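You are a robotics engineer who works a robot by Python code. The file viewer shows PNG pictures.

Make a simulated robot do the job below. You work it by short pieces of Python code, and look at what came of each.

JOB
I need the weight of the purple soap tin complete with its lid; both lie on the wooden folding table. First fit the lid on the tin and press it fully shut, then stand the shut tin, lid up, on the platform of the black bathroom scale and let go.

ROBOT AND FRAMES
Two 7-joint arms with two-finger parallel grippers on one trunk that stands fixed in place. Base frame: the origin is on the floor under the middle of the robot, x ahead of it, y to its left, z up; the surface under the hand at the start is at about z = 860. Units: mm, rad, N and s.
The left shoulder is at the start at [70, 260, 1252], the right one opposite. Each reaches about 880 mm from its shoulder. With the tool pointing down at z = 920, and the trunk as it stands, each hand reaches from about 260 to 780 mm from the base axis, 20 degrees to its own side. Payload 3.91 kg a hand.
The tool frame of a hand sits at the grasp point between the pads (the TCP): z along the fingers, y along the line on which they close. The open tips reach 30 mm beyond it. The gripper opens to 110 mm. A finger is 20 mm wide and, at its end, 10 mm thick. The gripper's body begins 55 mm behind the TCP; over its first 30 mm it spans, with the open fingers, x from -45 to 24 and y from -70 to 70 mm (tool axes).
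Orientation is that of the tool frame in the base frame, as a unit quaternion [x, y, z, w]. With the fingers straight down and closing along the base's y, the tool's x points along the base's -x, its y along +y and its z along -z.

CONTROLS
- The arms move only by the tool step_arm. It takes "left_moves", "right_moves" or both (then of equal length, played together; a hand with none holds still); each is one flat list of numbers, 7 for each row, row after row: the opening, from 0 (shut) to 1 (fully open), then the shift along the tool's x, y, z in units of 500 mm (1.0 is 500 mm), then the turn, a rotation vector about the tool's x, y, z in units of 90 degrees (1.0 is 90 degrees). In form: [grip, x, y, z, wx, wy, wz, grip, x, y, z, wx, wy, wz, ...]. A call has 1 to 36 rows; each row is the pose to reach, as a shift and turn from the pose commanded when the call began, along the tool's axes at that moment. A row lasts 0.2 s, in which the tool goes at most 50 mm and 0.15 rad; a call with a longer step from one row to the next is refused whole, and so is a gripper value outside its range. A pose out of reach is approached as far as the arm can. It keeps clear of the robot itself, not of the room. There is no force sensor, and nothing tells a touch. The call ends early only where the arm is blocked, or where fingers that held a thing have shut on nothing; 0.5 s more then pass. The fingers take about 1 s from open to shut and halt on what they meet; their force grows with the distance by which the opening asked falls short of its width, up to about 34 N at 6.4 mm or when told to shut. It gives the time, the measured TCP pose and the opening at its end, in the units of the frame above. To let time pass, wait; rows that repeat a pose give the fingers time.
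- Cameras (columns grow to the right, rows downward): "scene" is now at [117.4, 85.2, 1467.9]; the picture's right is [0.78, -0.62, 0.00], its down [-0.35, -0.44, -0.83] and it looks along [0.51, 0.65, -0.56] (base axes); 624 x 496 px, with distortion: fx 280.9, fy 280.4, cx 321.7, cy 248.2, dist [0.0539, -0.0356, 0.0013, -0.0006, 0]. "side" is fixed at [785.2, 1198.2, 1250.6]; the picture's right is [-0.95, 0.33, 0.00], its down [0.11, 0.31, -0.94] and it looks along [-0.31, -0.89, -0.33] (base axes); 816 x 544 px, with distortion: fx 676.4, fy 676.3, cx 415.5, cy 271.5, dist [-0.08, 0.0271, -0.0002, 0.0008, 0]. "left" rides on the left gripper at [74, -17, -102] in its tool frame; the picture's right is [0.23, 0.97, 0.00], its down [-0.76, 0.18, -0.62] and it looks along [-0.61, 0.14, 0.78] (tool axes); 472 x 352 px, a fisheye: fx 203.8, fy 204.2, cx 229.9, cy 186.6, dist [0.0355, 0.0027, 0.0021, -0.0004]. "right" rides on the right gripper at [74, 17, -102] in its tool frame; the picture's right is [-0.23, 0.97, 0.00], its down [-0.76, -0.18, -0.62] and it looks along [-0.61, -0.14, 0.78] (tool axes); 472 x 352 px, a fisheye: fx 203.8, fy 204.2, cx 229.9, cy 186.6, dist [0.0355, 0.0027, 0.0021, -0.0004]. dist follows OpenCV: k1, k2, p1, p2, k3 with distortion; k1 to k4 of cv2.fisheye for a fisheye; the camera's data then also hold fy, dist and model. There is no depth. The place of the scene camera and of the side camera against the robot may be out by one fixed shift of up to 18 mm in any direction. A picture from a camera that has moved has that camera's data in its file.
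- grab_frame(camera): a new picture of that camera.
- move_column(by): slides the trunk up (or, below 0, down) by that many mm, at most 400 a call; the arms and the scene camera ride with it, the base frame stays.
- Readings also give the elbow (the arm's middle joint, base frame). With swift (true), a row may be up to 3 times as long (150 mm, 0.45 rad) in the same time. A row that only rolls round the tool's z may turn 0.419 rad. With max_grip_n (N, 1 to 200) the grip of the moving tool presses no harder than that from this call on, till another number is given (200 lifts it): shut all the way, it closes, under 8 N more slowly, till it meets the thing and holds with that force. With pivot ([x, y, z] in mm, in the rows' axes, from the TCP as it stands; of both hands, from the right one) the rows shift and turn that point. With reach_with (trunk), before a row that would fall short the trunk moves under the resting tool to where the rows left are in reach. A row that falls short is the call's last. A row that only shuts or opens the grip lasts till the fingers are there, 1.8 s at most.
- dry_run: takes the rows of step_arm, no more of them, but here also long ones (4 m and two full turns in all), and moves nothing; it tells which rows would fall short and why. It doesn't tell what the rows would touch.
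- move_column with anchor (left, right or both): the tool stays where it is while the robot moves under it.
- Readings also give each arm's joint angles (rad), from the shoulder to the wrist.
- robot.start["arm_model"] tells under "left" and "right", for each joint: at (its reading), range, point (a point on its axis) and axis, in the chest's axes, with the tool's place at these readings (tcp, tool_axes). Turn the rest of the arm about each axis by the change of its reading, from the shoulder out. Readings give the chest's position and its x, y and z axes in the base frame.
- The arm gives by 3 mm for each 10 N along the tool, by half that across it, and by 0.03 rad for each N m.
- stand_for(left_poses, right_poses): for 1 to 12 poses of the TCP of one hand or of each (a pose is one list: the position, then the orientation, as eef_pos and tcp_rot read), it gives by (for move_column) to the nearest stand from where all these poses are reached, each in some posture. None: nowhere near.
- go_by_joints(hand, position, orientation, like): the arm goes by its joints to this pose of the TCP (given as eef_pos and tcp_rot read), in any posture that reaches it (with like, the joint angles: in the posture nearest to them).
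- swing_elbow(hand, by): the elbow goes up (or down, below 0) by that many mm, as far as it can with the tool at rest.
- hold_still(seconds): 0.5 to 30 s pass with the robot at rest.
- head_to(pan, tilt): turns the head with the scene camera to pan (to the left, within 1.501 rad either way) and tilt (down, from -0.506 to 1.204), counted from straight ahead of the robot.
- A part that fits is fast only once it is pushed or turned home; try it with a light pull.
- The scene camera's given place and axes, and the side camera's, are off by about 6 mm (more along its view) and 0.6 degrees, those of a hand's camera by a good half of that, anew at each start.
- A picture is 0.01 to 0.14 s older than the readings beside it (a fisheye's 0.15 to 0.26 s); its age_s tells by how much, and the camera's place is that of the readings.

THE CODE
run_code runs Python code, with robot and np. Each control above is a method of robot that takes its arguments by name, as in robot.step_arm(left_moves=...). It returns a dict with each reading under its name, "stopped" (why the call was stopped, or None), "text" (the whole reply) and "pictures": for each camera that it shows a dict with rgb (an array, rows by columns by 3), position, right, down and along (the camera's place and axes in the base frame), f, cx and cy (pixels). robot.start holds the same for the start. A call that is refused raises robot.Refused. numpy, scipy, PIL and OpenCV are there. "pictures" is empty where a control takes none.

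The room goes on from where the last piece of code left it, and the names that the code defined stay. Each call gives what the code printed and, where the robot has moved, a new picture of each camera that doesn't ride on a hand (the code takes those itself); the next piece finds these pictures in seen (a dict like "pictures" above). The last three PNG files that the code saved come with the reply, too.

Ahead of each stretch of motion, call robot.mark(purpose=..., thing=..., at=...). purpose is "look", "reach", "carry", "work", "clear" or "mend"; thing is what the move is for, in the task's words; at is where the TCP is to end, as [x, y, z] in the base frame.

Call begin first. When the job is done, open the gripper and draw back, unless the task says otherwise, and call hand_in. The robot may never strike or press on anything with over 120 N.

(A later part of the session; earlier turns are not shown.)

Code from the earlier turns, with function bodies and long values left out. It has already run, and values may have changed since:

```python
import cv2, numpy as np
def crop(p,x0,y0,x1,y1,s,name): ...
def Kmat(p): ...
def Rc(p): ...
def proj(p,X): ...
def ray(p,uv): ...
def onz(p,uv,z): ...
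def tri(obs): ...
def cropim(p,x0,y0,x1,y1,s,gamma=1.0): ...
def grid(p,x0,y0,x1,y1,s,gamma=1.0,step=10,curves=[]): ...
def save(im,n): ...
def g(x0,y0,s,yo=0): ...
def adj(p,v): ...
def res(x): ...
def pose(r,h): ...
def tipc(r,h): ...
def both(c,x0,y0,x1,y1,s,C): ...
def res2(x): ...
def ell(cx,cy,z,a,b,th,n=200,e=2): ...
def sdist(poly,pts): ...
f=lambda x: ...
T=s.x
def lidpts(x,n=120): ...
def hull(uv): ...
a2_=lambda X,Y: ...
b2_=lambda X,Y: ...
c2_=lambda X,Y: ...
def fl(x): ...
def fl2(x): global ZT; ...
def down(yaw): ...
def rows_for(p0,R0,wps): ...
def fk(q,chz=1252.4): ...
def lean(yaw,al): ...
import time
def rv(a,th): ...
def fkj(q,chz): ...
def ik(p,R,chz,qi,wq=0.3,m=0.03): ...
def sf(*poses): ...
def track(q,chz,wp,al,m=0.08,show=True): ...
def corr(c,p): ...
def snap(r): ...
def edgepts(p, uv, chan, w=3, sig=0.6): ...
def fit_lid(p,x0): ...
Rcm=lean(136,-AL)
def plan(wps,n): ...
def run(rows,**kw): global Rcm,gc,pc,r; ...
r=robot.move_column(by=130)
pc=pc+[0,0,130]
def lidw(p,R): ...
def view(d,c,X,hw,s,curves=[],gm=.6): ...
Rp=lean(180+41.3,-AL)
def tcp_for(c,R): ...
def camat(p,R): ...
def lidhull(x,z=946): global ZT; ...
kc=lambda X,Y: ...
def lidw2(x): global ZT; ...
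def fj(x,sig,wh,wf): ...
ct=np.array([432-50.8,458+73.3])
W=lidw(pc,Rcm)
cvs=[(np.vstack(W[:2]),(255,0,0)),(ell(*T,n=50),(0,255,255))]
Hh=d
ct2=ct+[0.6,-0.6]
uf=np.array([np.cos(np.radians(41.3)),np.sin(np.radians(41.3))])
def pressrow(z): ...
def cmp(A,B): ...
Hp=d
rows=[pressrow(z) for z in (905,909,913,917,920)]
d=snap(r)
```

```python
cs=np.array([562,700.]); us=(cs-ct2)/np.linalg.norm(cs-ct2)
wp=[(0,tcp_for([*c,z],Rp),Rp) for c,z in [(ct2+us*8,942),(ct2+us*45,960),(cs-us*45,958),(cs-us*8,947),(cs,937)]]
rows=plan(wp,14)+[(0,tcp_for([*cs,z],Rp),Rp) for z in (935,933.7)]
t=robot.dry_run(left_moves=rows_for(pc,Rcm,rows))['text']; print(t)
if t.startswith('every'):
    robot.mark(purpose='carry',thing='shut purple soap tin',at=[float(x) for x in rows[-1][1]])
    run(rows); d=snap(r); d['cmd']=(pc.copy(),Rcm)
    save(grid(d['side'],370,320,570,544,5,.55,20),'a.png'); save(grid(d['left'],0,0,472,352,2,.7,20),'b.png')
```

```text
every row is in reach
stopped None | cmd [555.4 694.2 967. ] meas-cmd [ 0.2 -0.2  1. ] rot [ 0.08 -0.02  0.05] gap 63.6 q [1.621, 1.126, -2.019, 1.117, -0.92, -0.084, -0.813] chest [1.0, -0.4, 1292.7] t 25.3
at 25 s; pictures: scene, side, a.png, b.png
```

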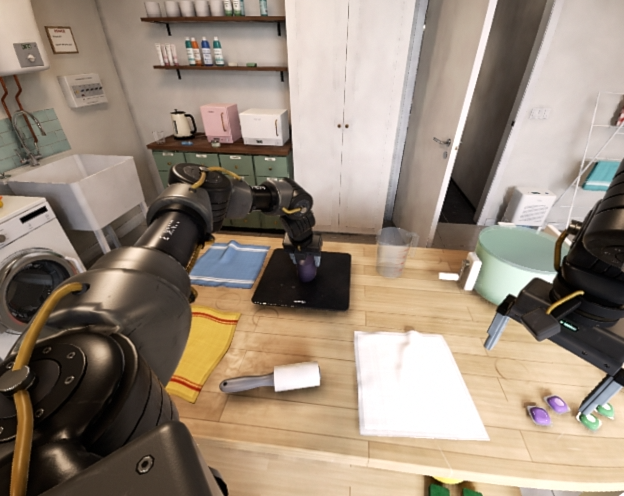

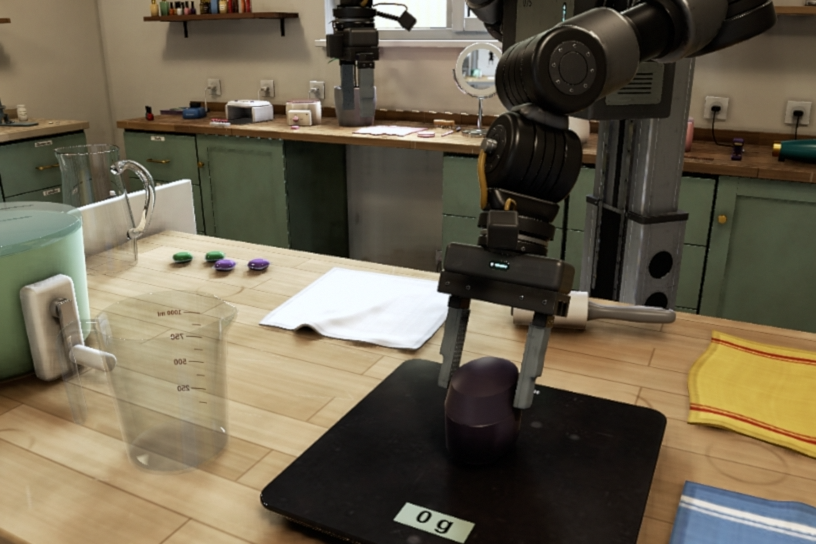

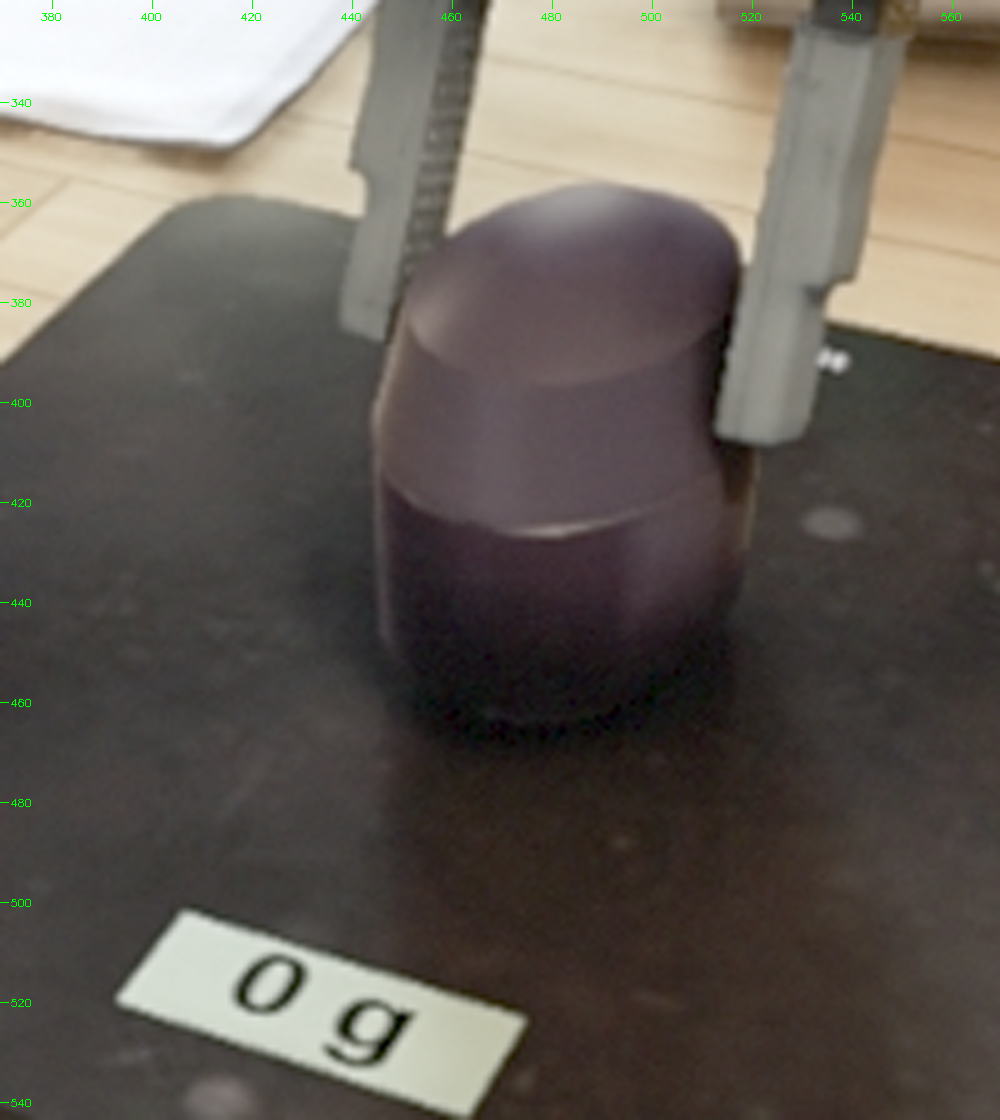

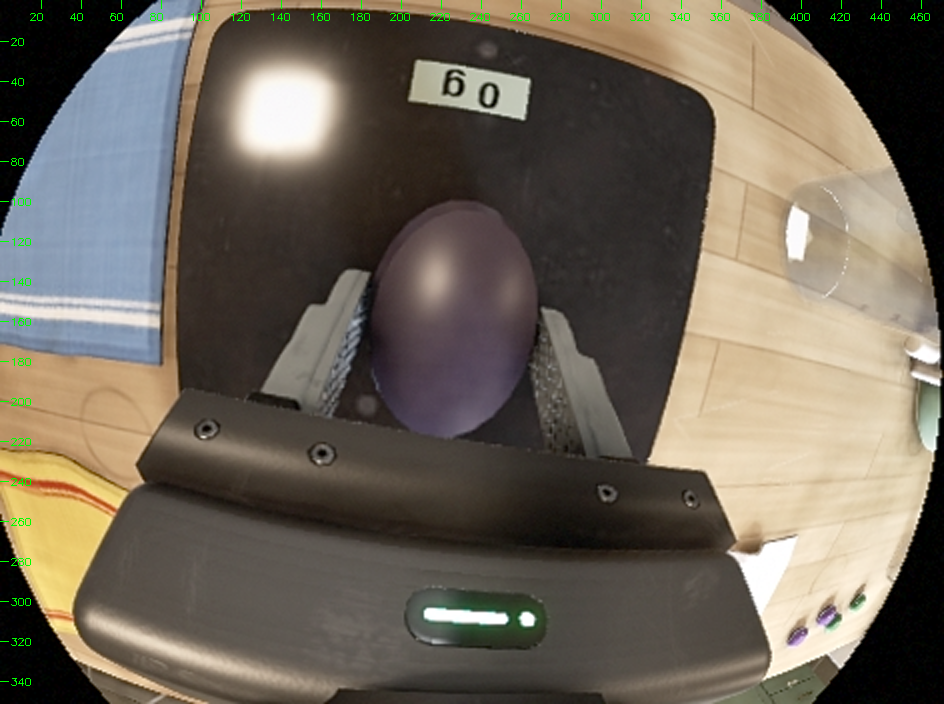

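```python
rows=[(0,tcp_for([*cs,z],Rp),Rp) for z in (932.5,931.5)]
robot.mark(purpose='carry',thing='shut purple soap tin',at=[float(x) for x in rows[-1][1]])
run(rows); d=snap(r)
save(grid(d['side'],370,320,570,544,5,.55,20),'a.png')
```

```text
stopped None | cmd [555.4 694.2 964.8] meas-cmd [-0.  -0.6  3.1] rot [ 0.23 -0.11  0.11] gap 63.6 q [1.623, 1.127, -2.019, 1.121, -0.92, -0.089, -0.812] chest [1.1, -0.3, 1292.7] t 25.8
at 26 s; pictures: scene, side, a.png
```

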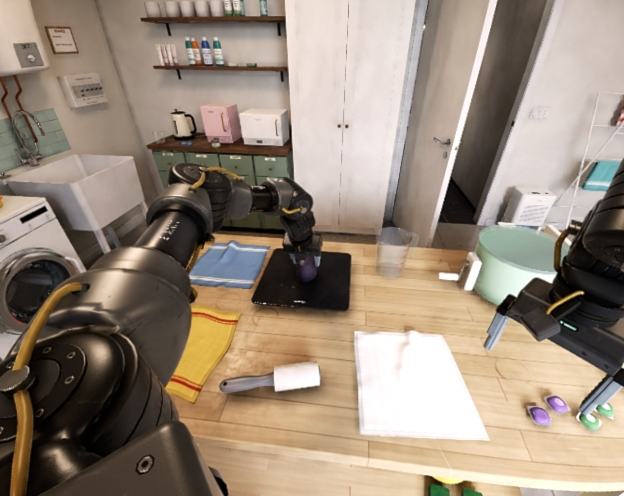

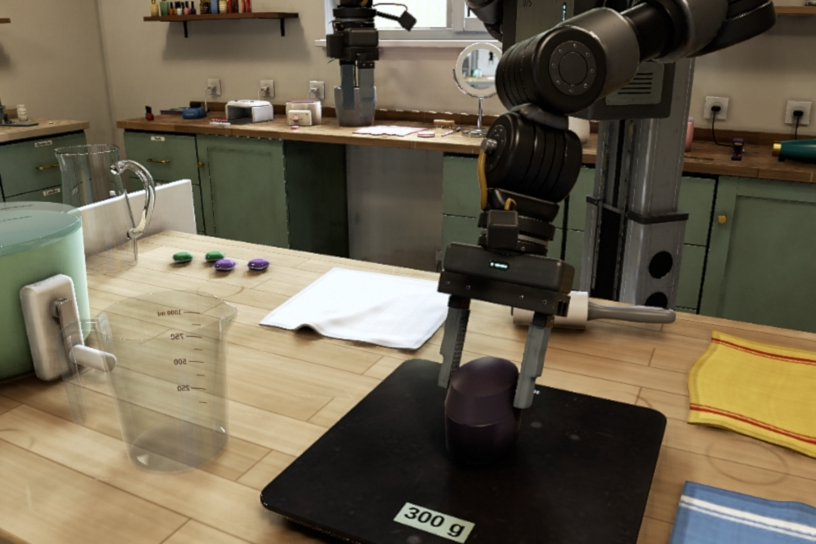

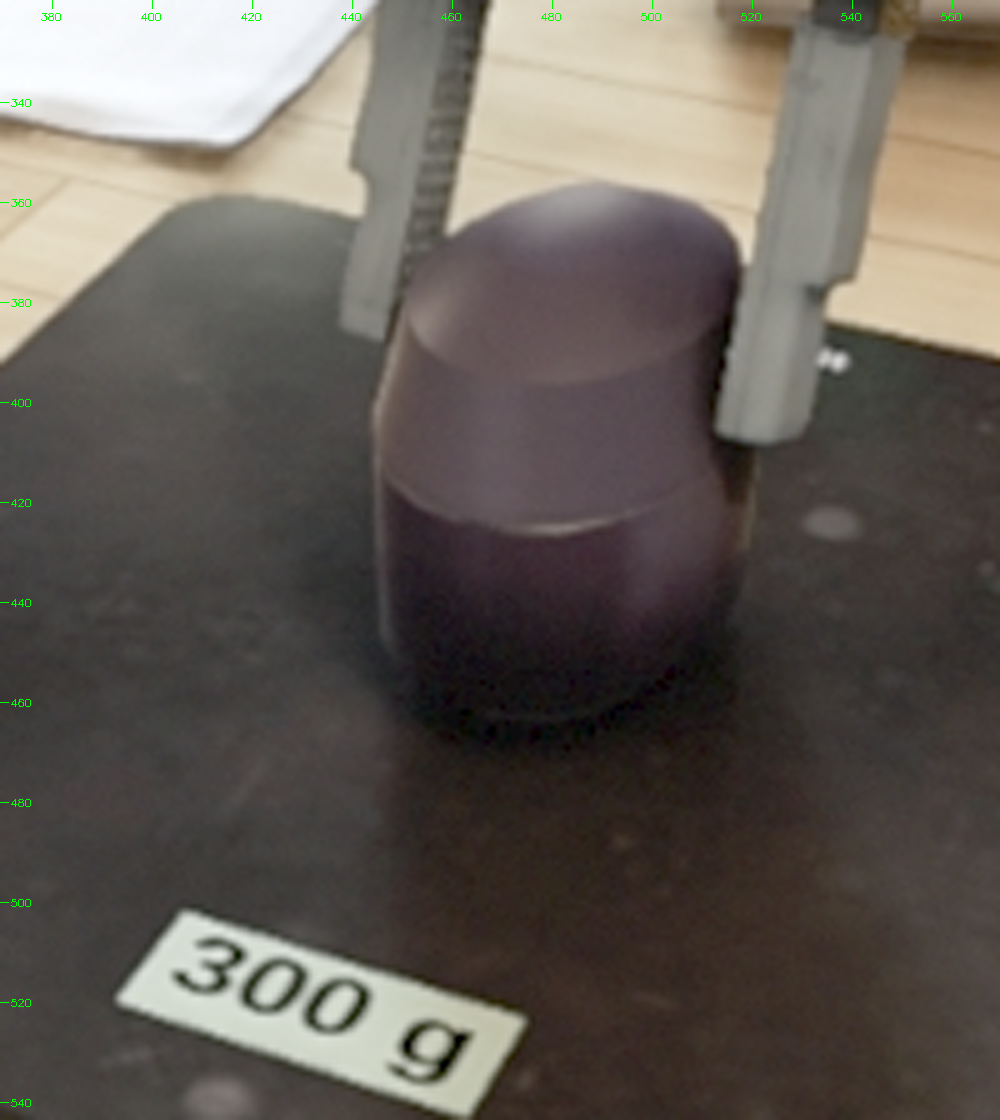

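```python
pe=pc-Rp.apply([0,0,140])
gc=0.9
rows=[(0.9,pc.copy(),Rp)]+plan([(1,pe,Rp)],7)
t=robot.dry_run(left_moves=rows_for(pc,Rcm,rows))['text']; print(t)
if t.startswith('every'):
    robot.mark(purpose='clear',thing='shut purple soap tin',at=[float(x) for x in pe])
    run(rows); time.sleep(2); d=snap(r)
    save(grid(d['side'],370,320,570,544,5,.55,20),'a.png'); save(grid(d['left'],0,0,472,352,2,.7,20),'b.png'); save(view(d,'scene',[*cs,920],35,12),'c.png')
```

```text
every row is in reach
stopped None | cmd [ 514.4  658.1 1093.7] meas-cmd [-0.1  0.6 -1.2] rot [-0.19 -0.12 -0.22] gap 110.1 q [1.972, 1.272, -1.957, 1.463, -1.325, -0.195, -0.695] chest [0.1, 0.2, 1292.7] t 28.6
at 29 s; pictures: scene, side, a.png, b.png, c.png
```

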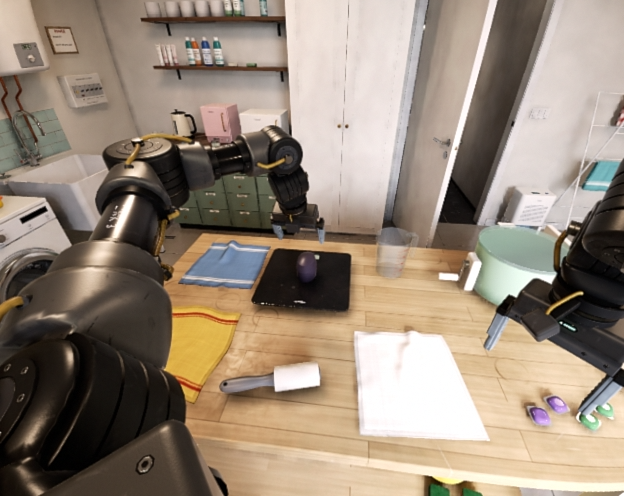

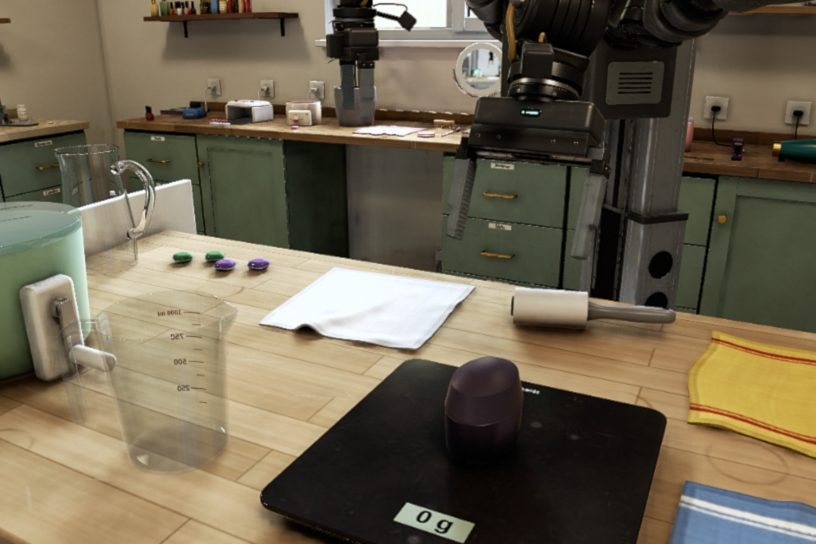

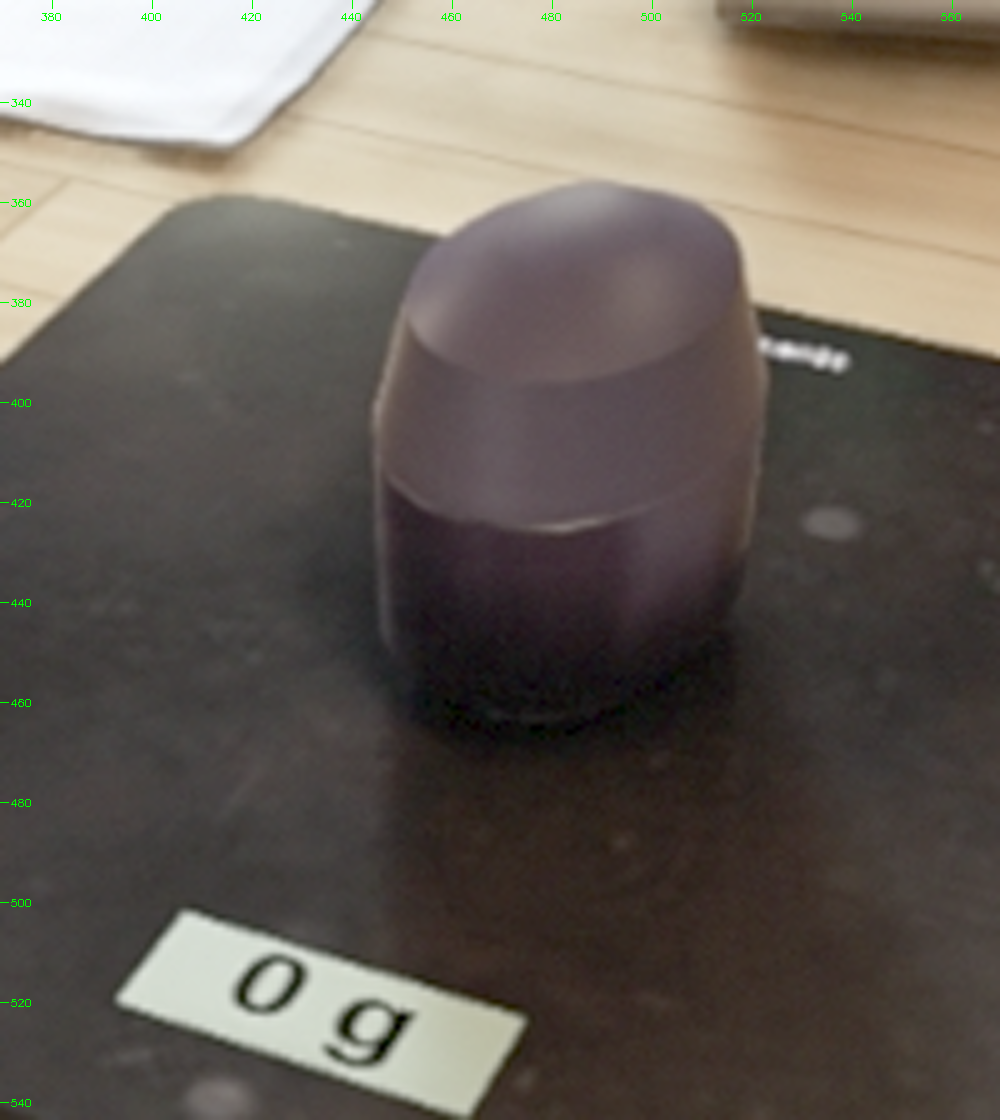

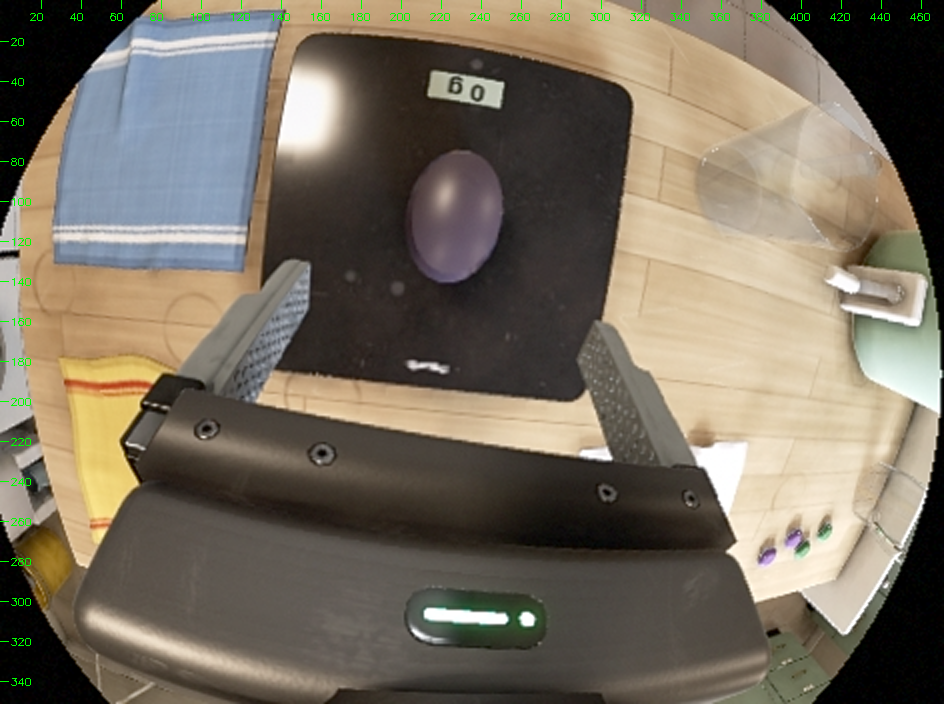

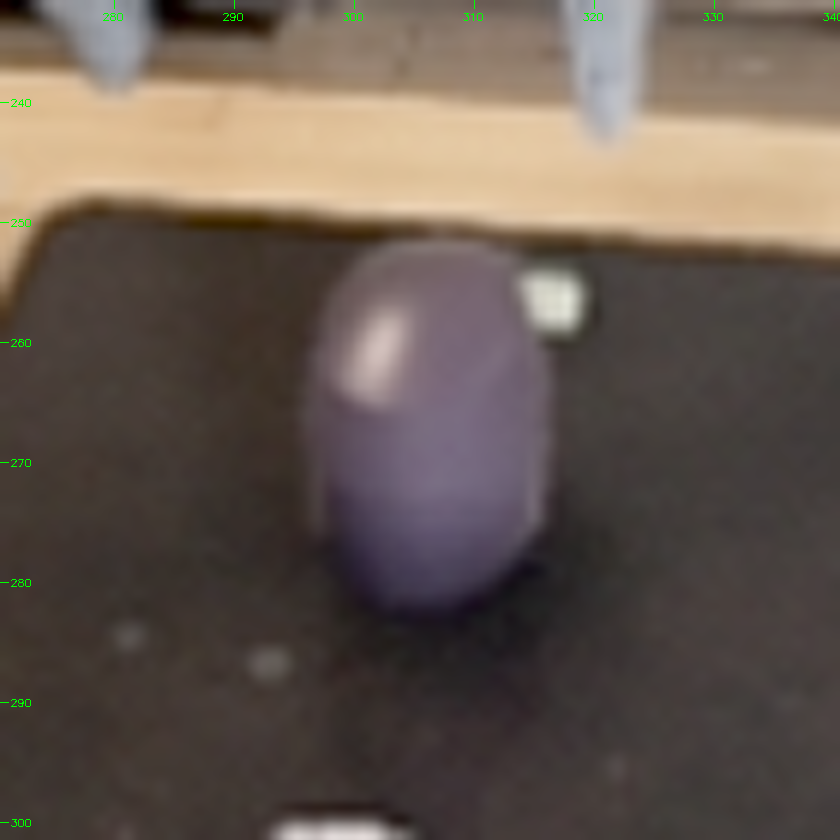

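```python
r=robot.hold_still(seconds=3); d=snap(r)
save(grid(d['side'],370,320,570,544,3,.55,20),'a.png')
```

```text
at 32 s; pictures: scene, side, a.png
```

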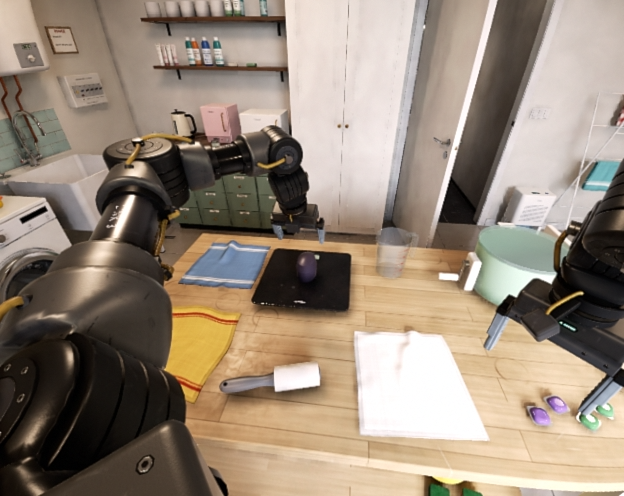

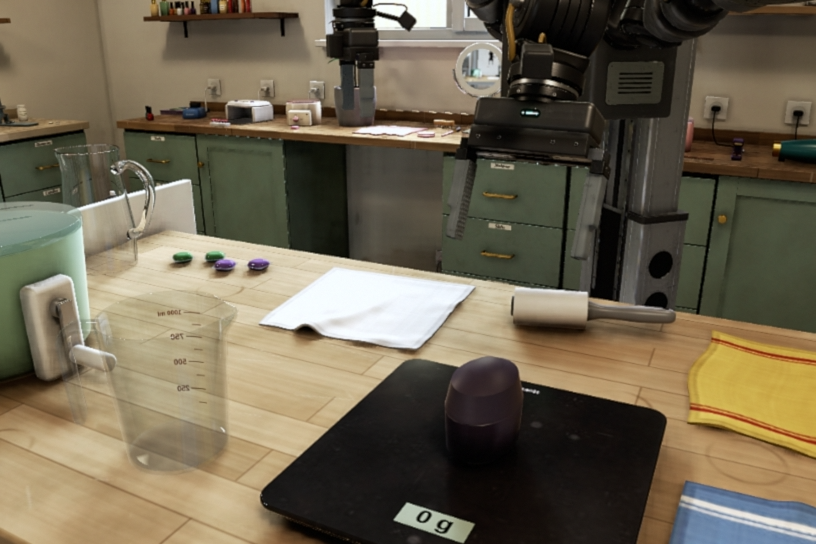

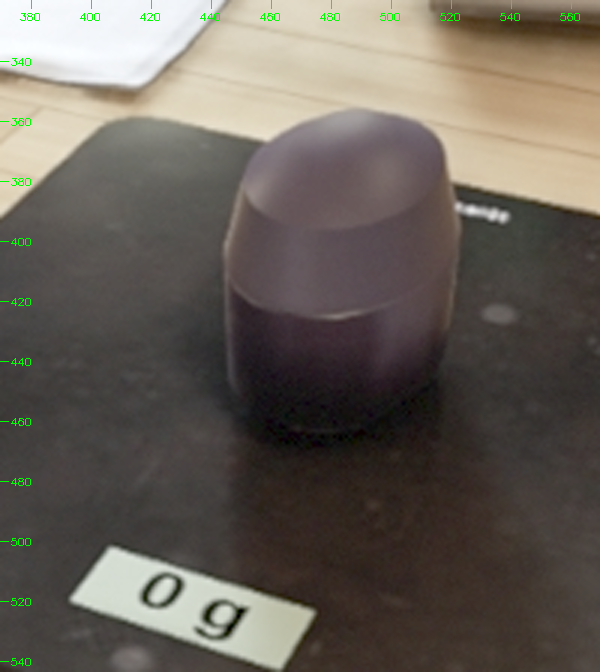

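Request:
hand_in()

```text
Handed in.
```

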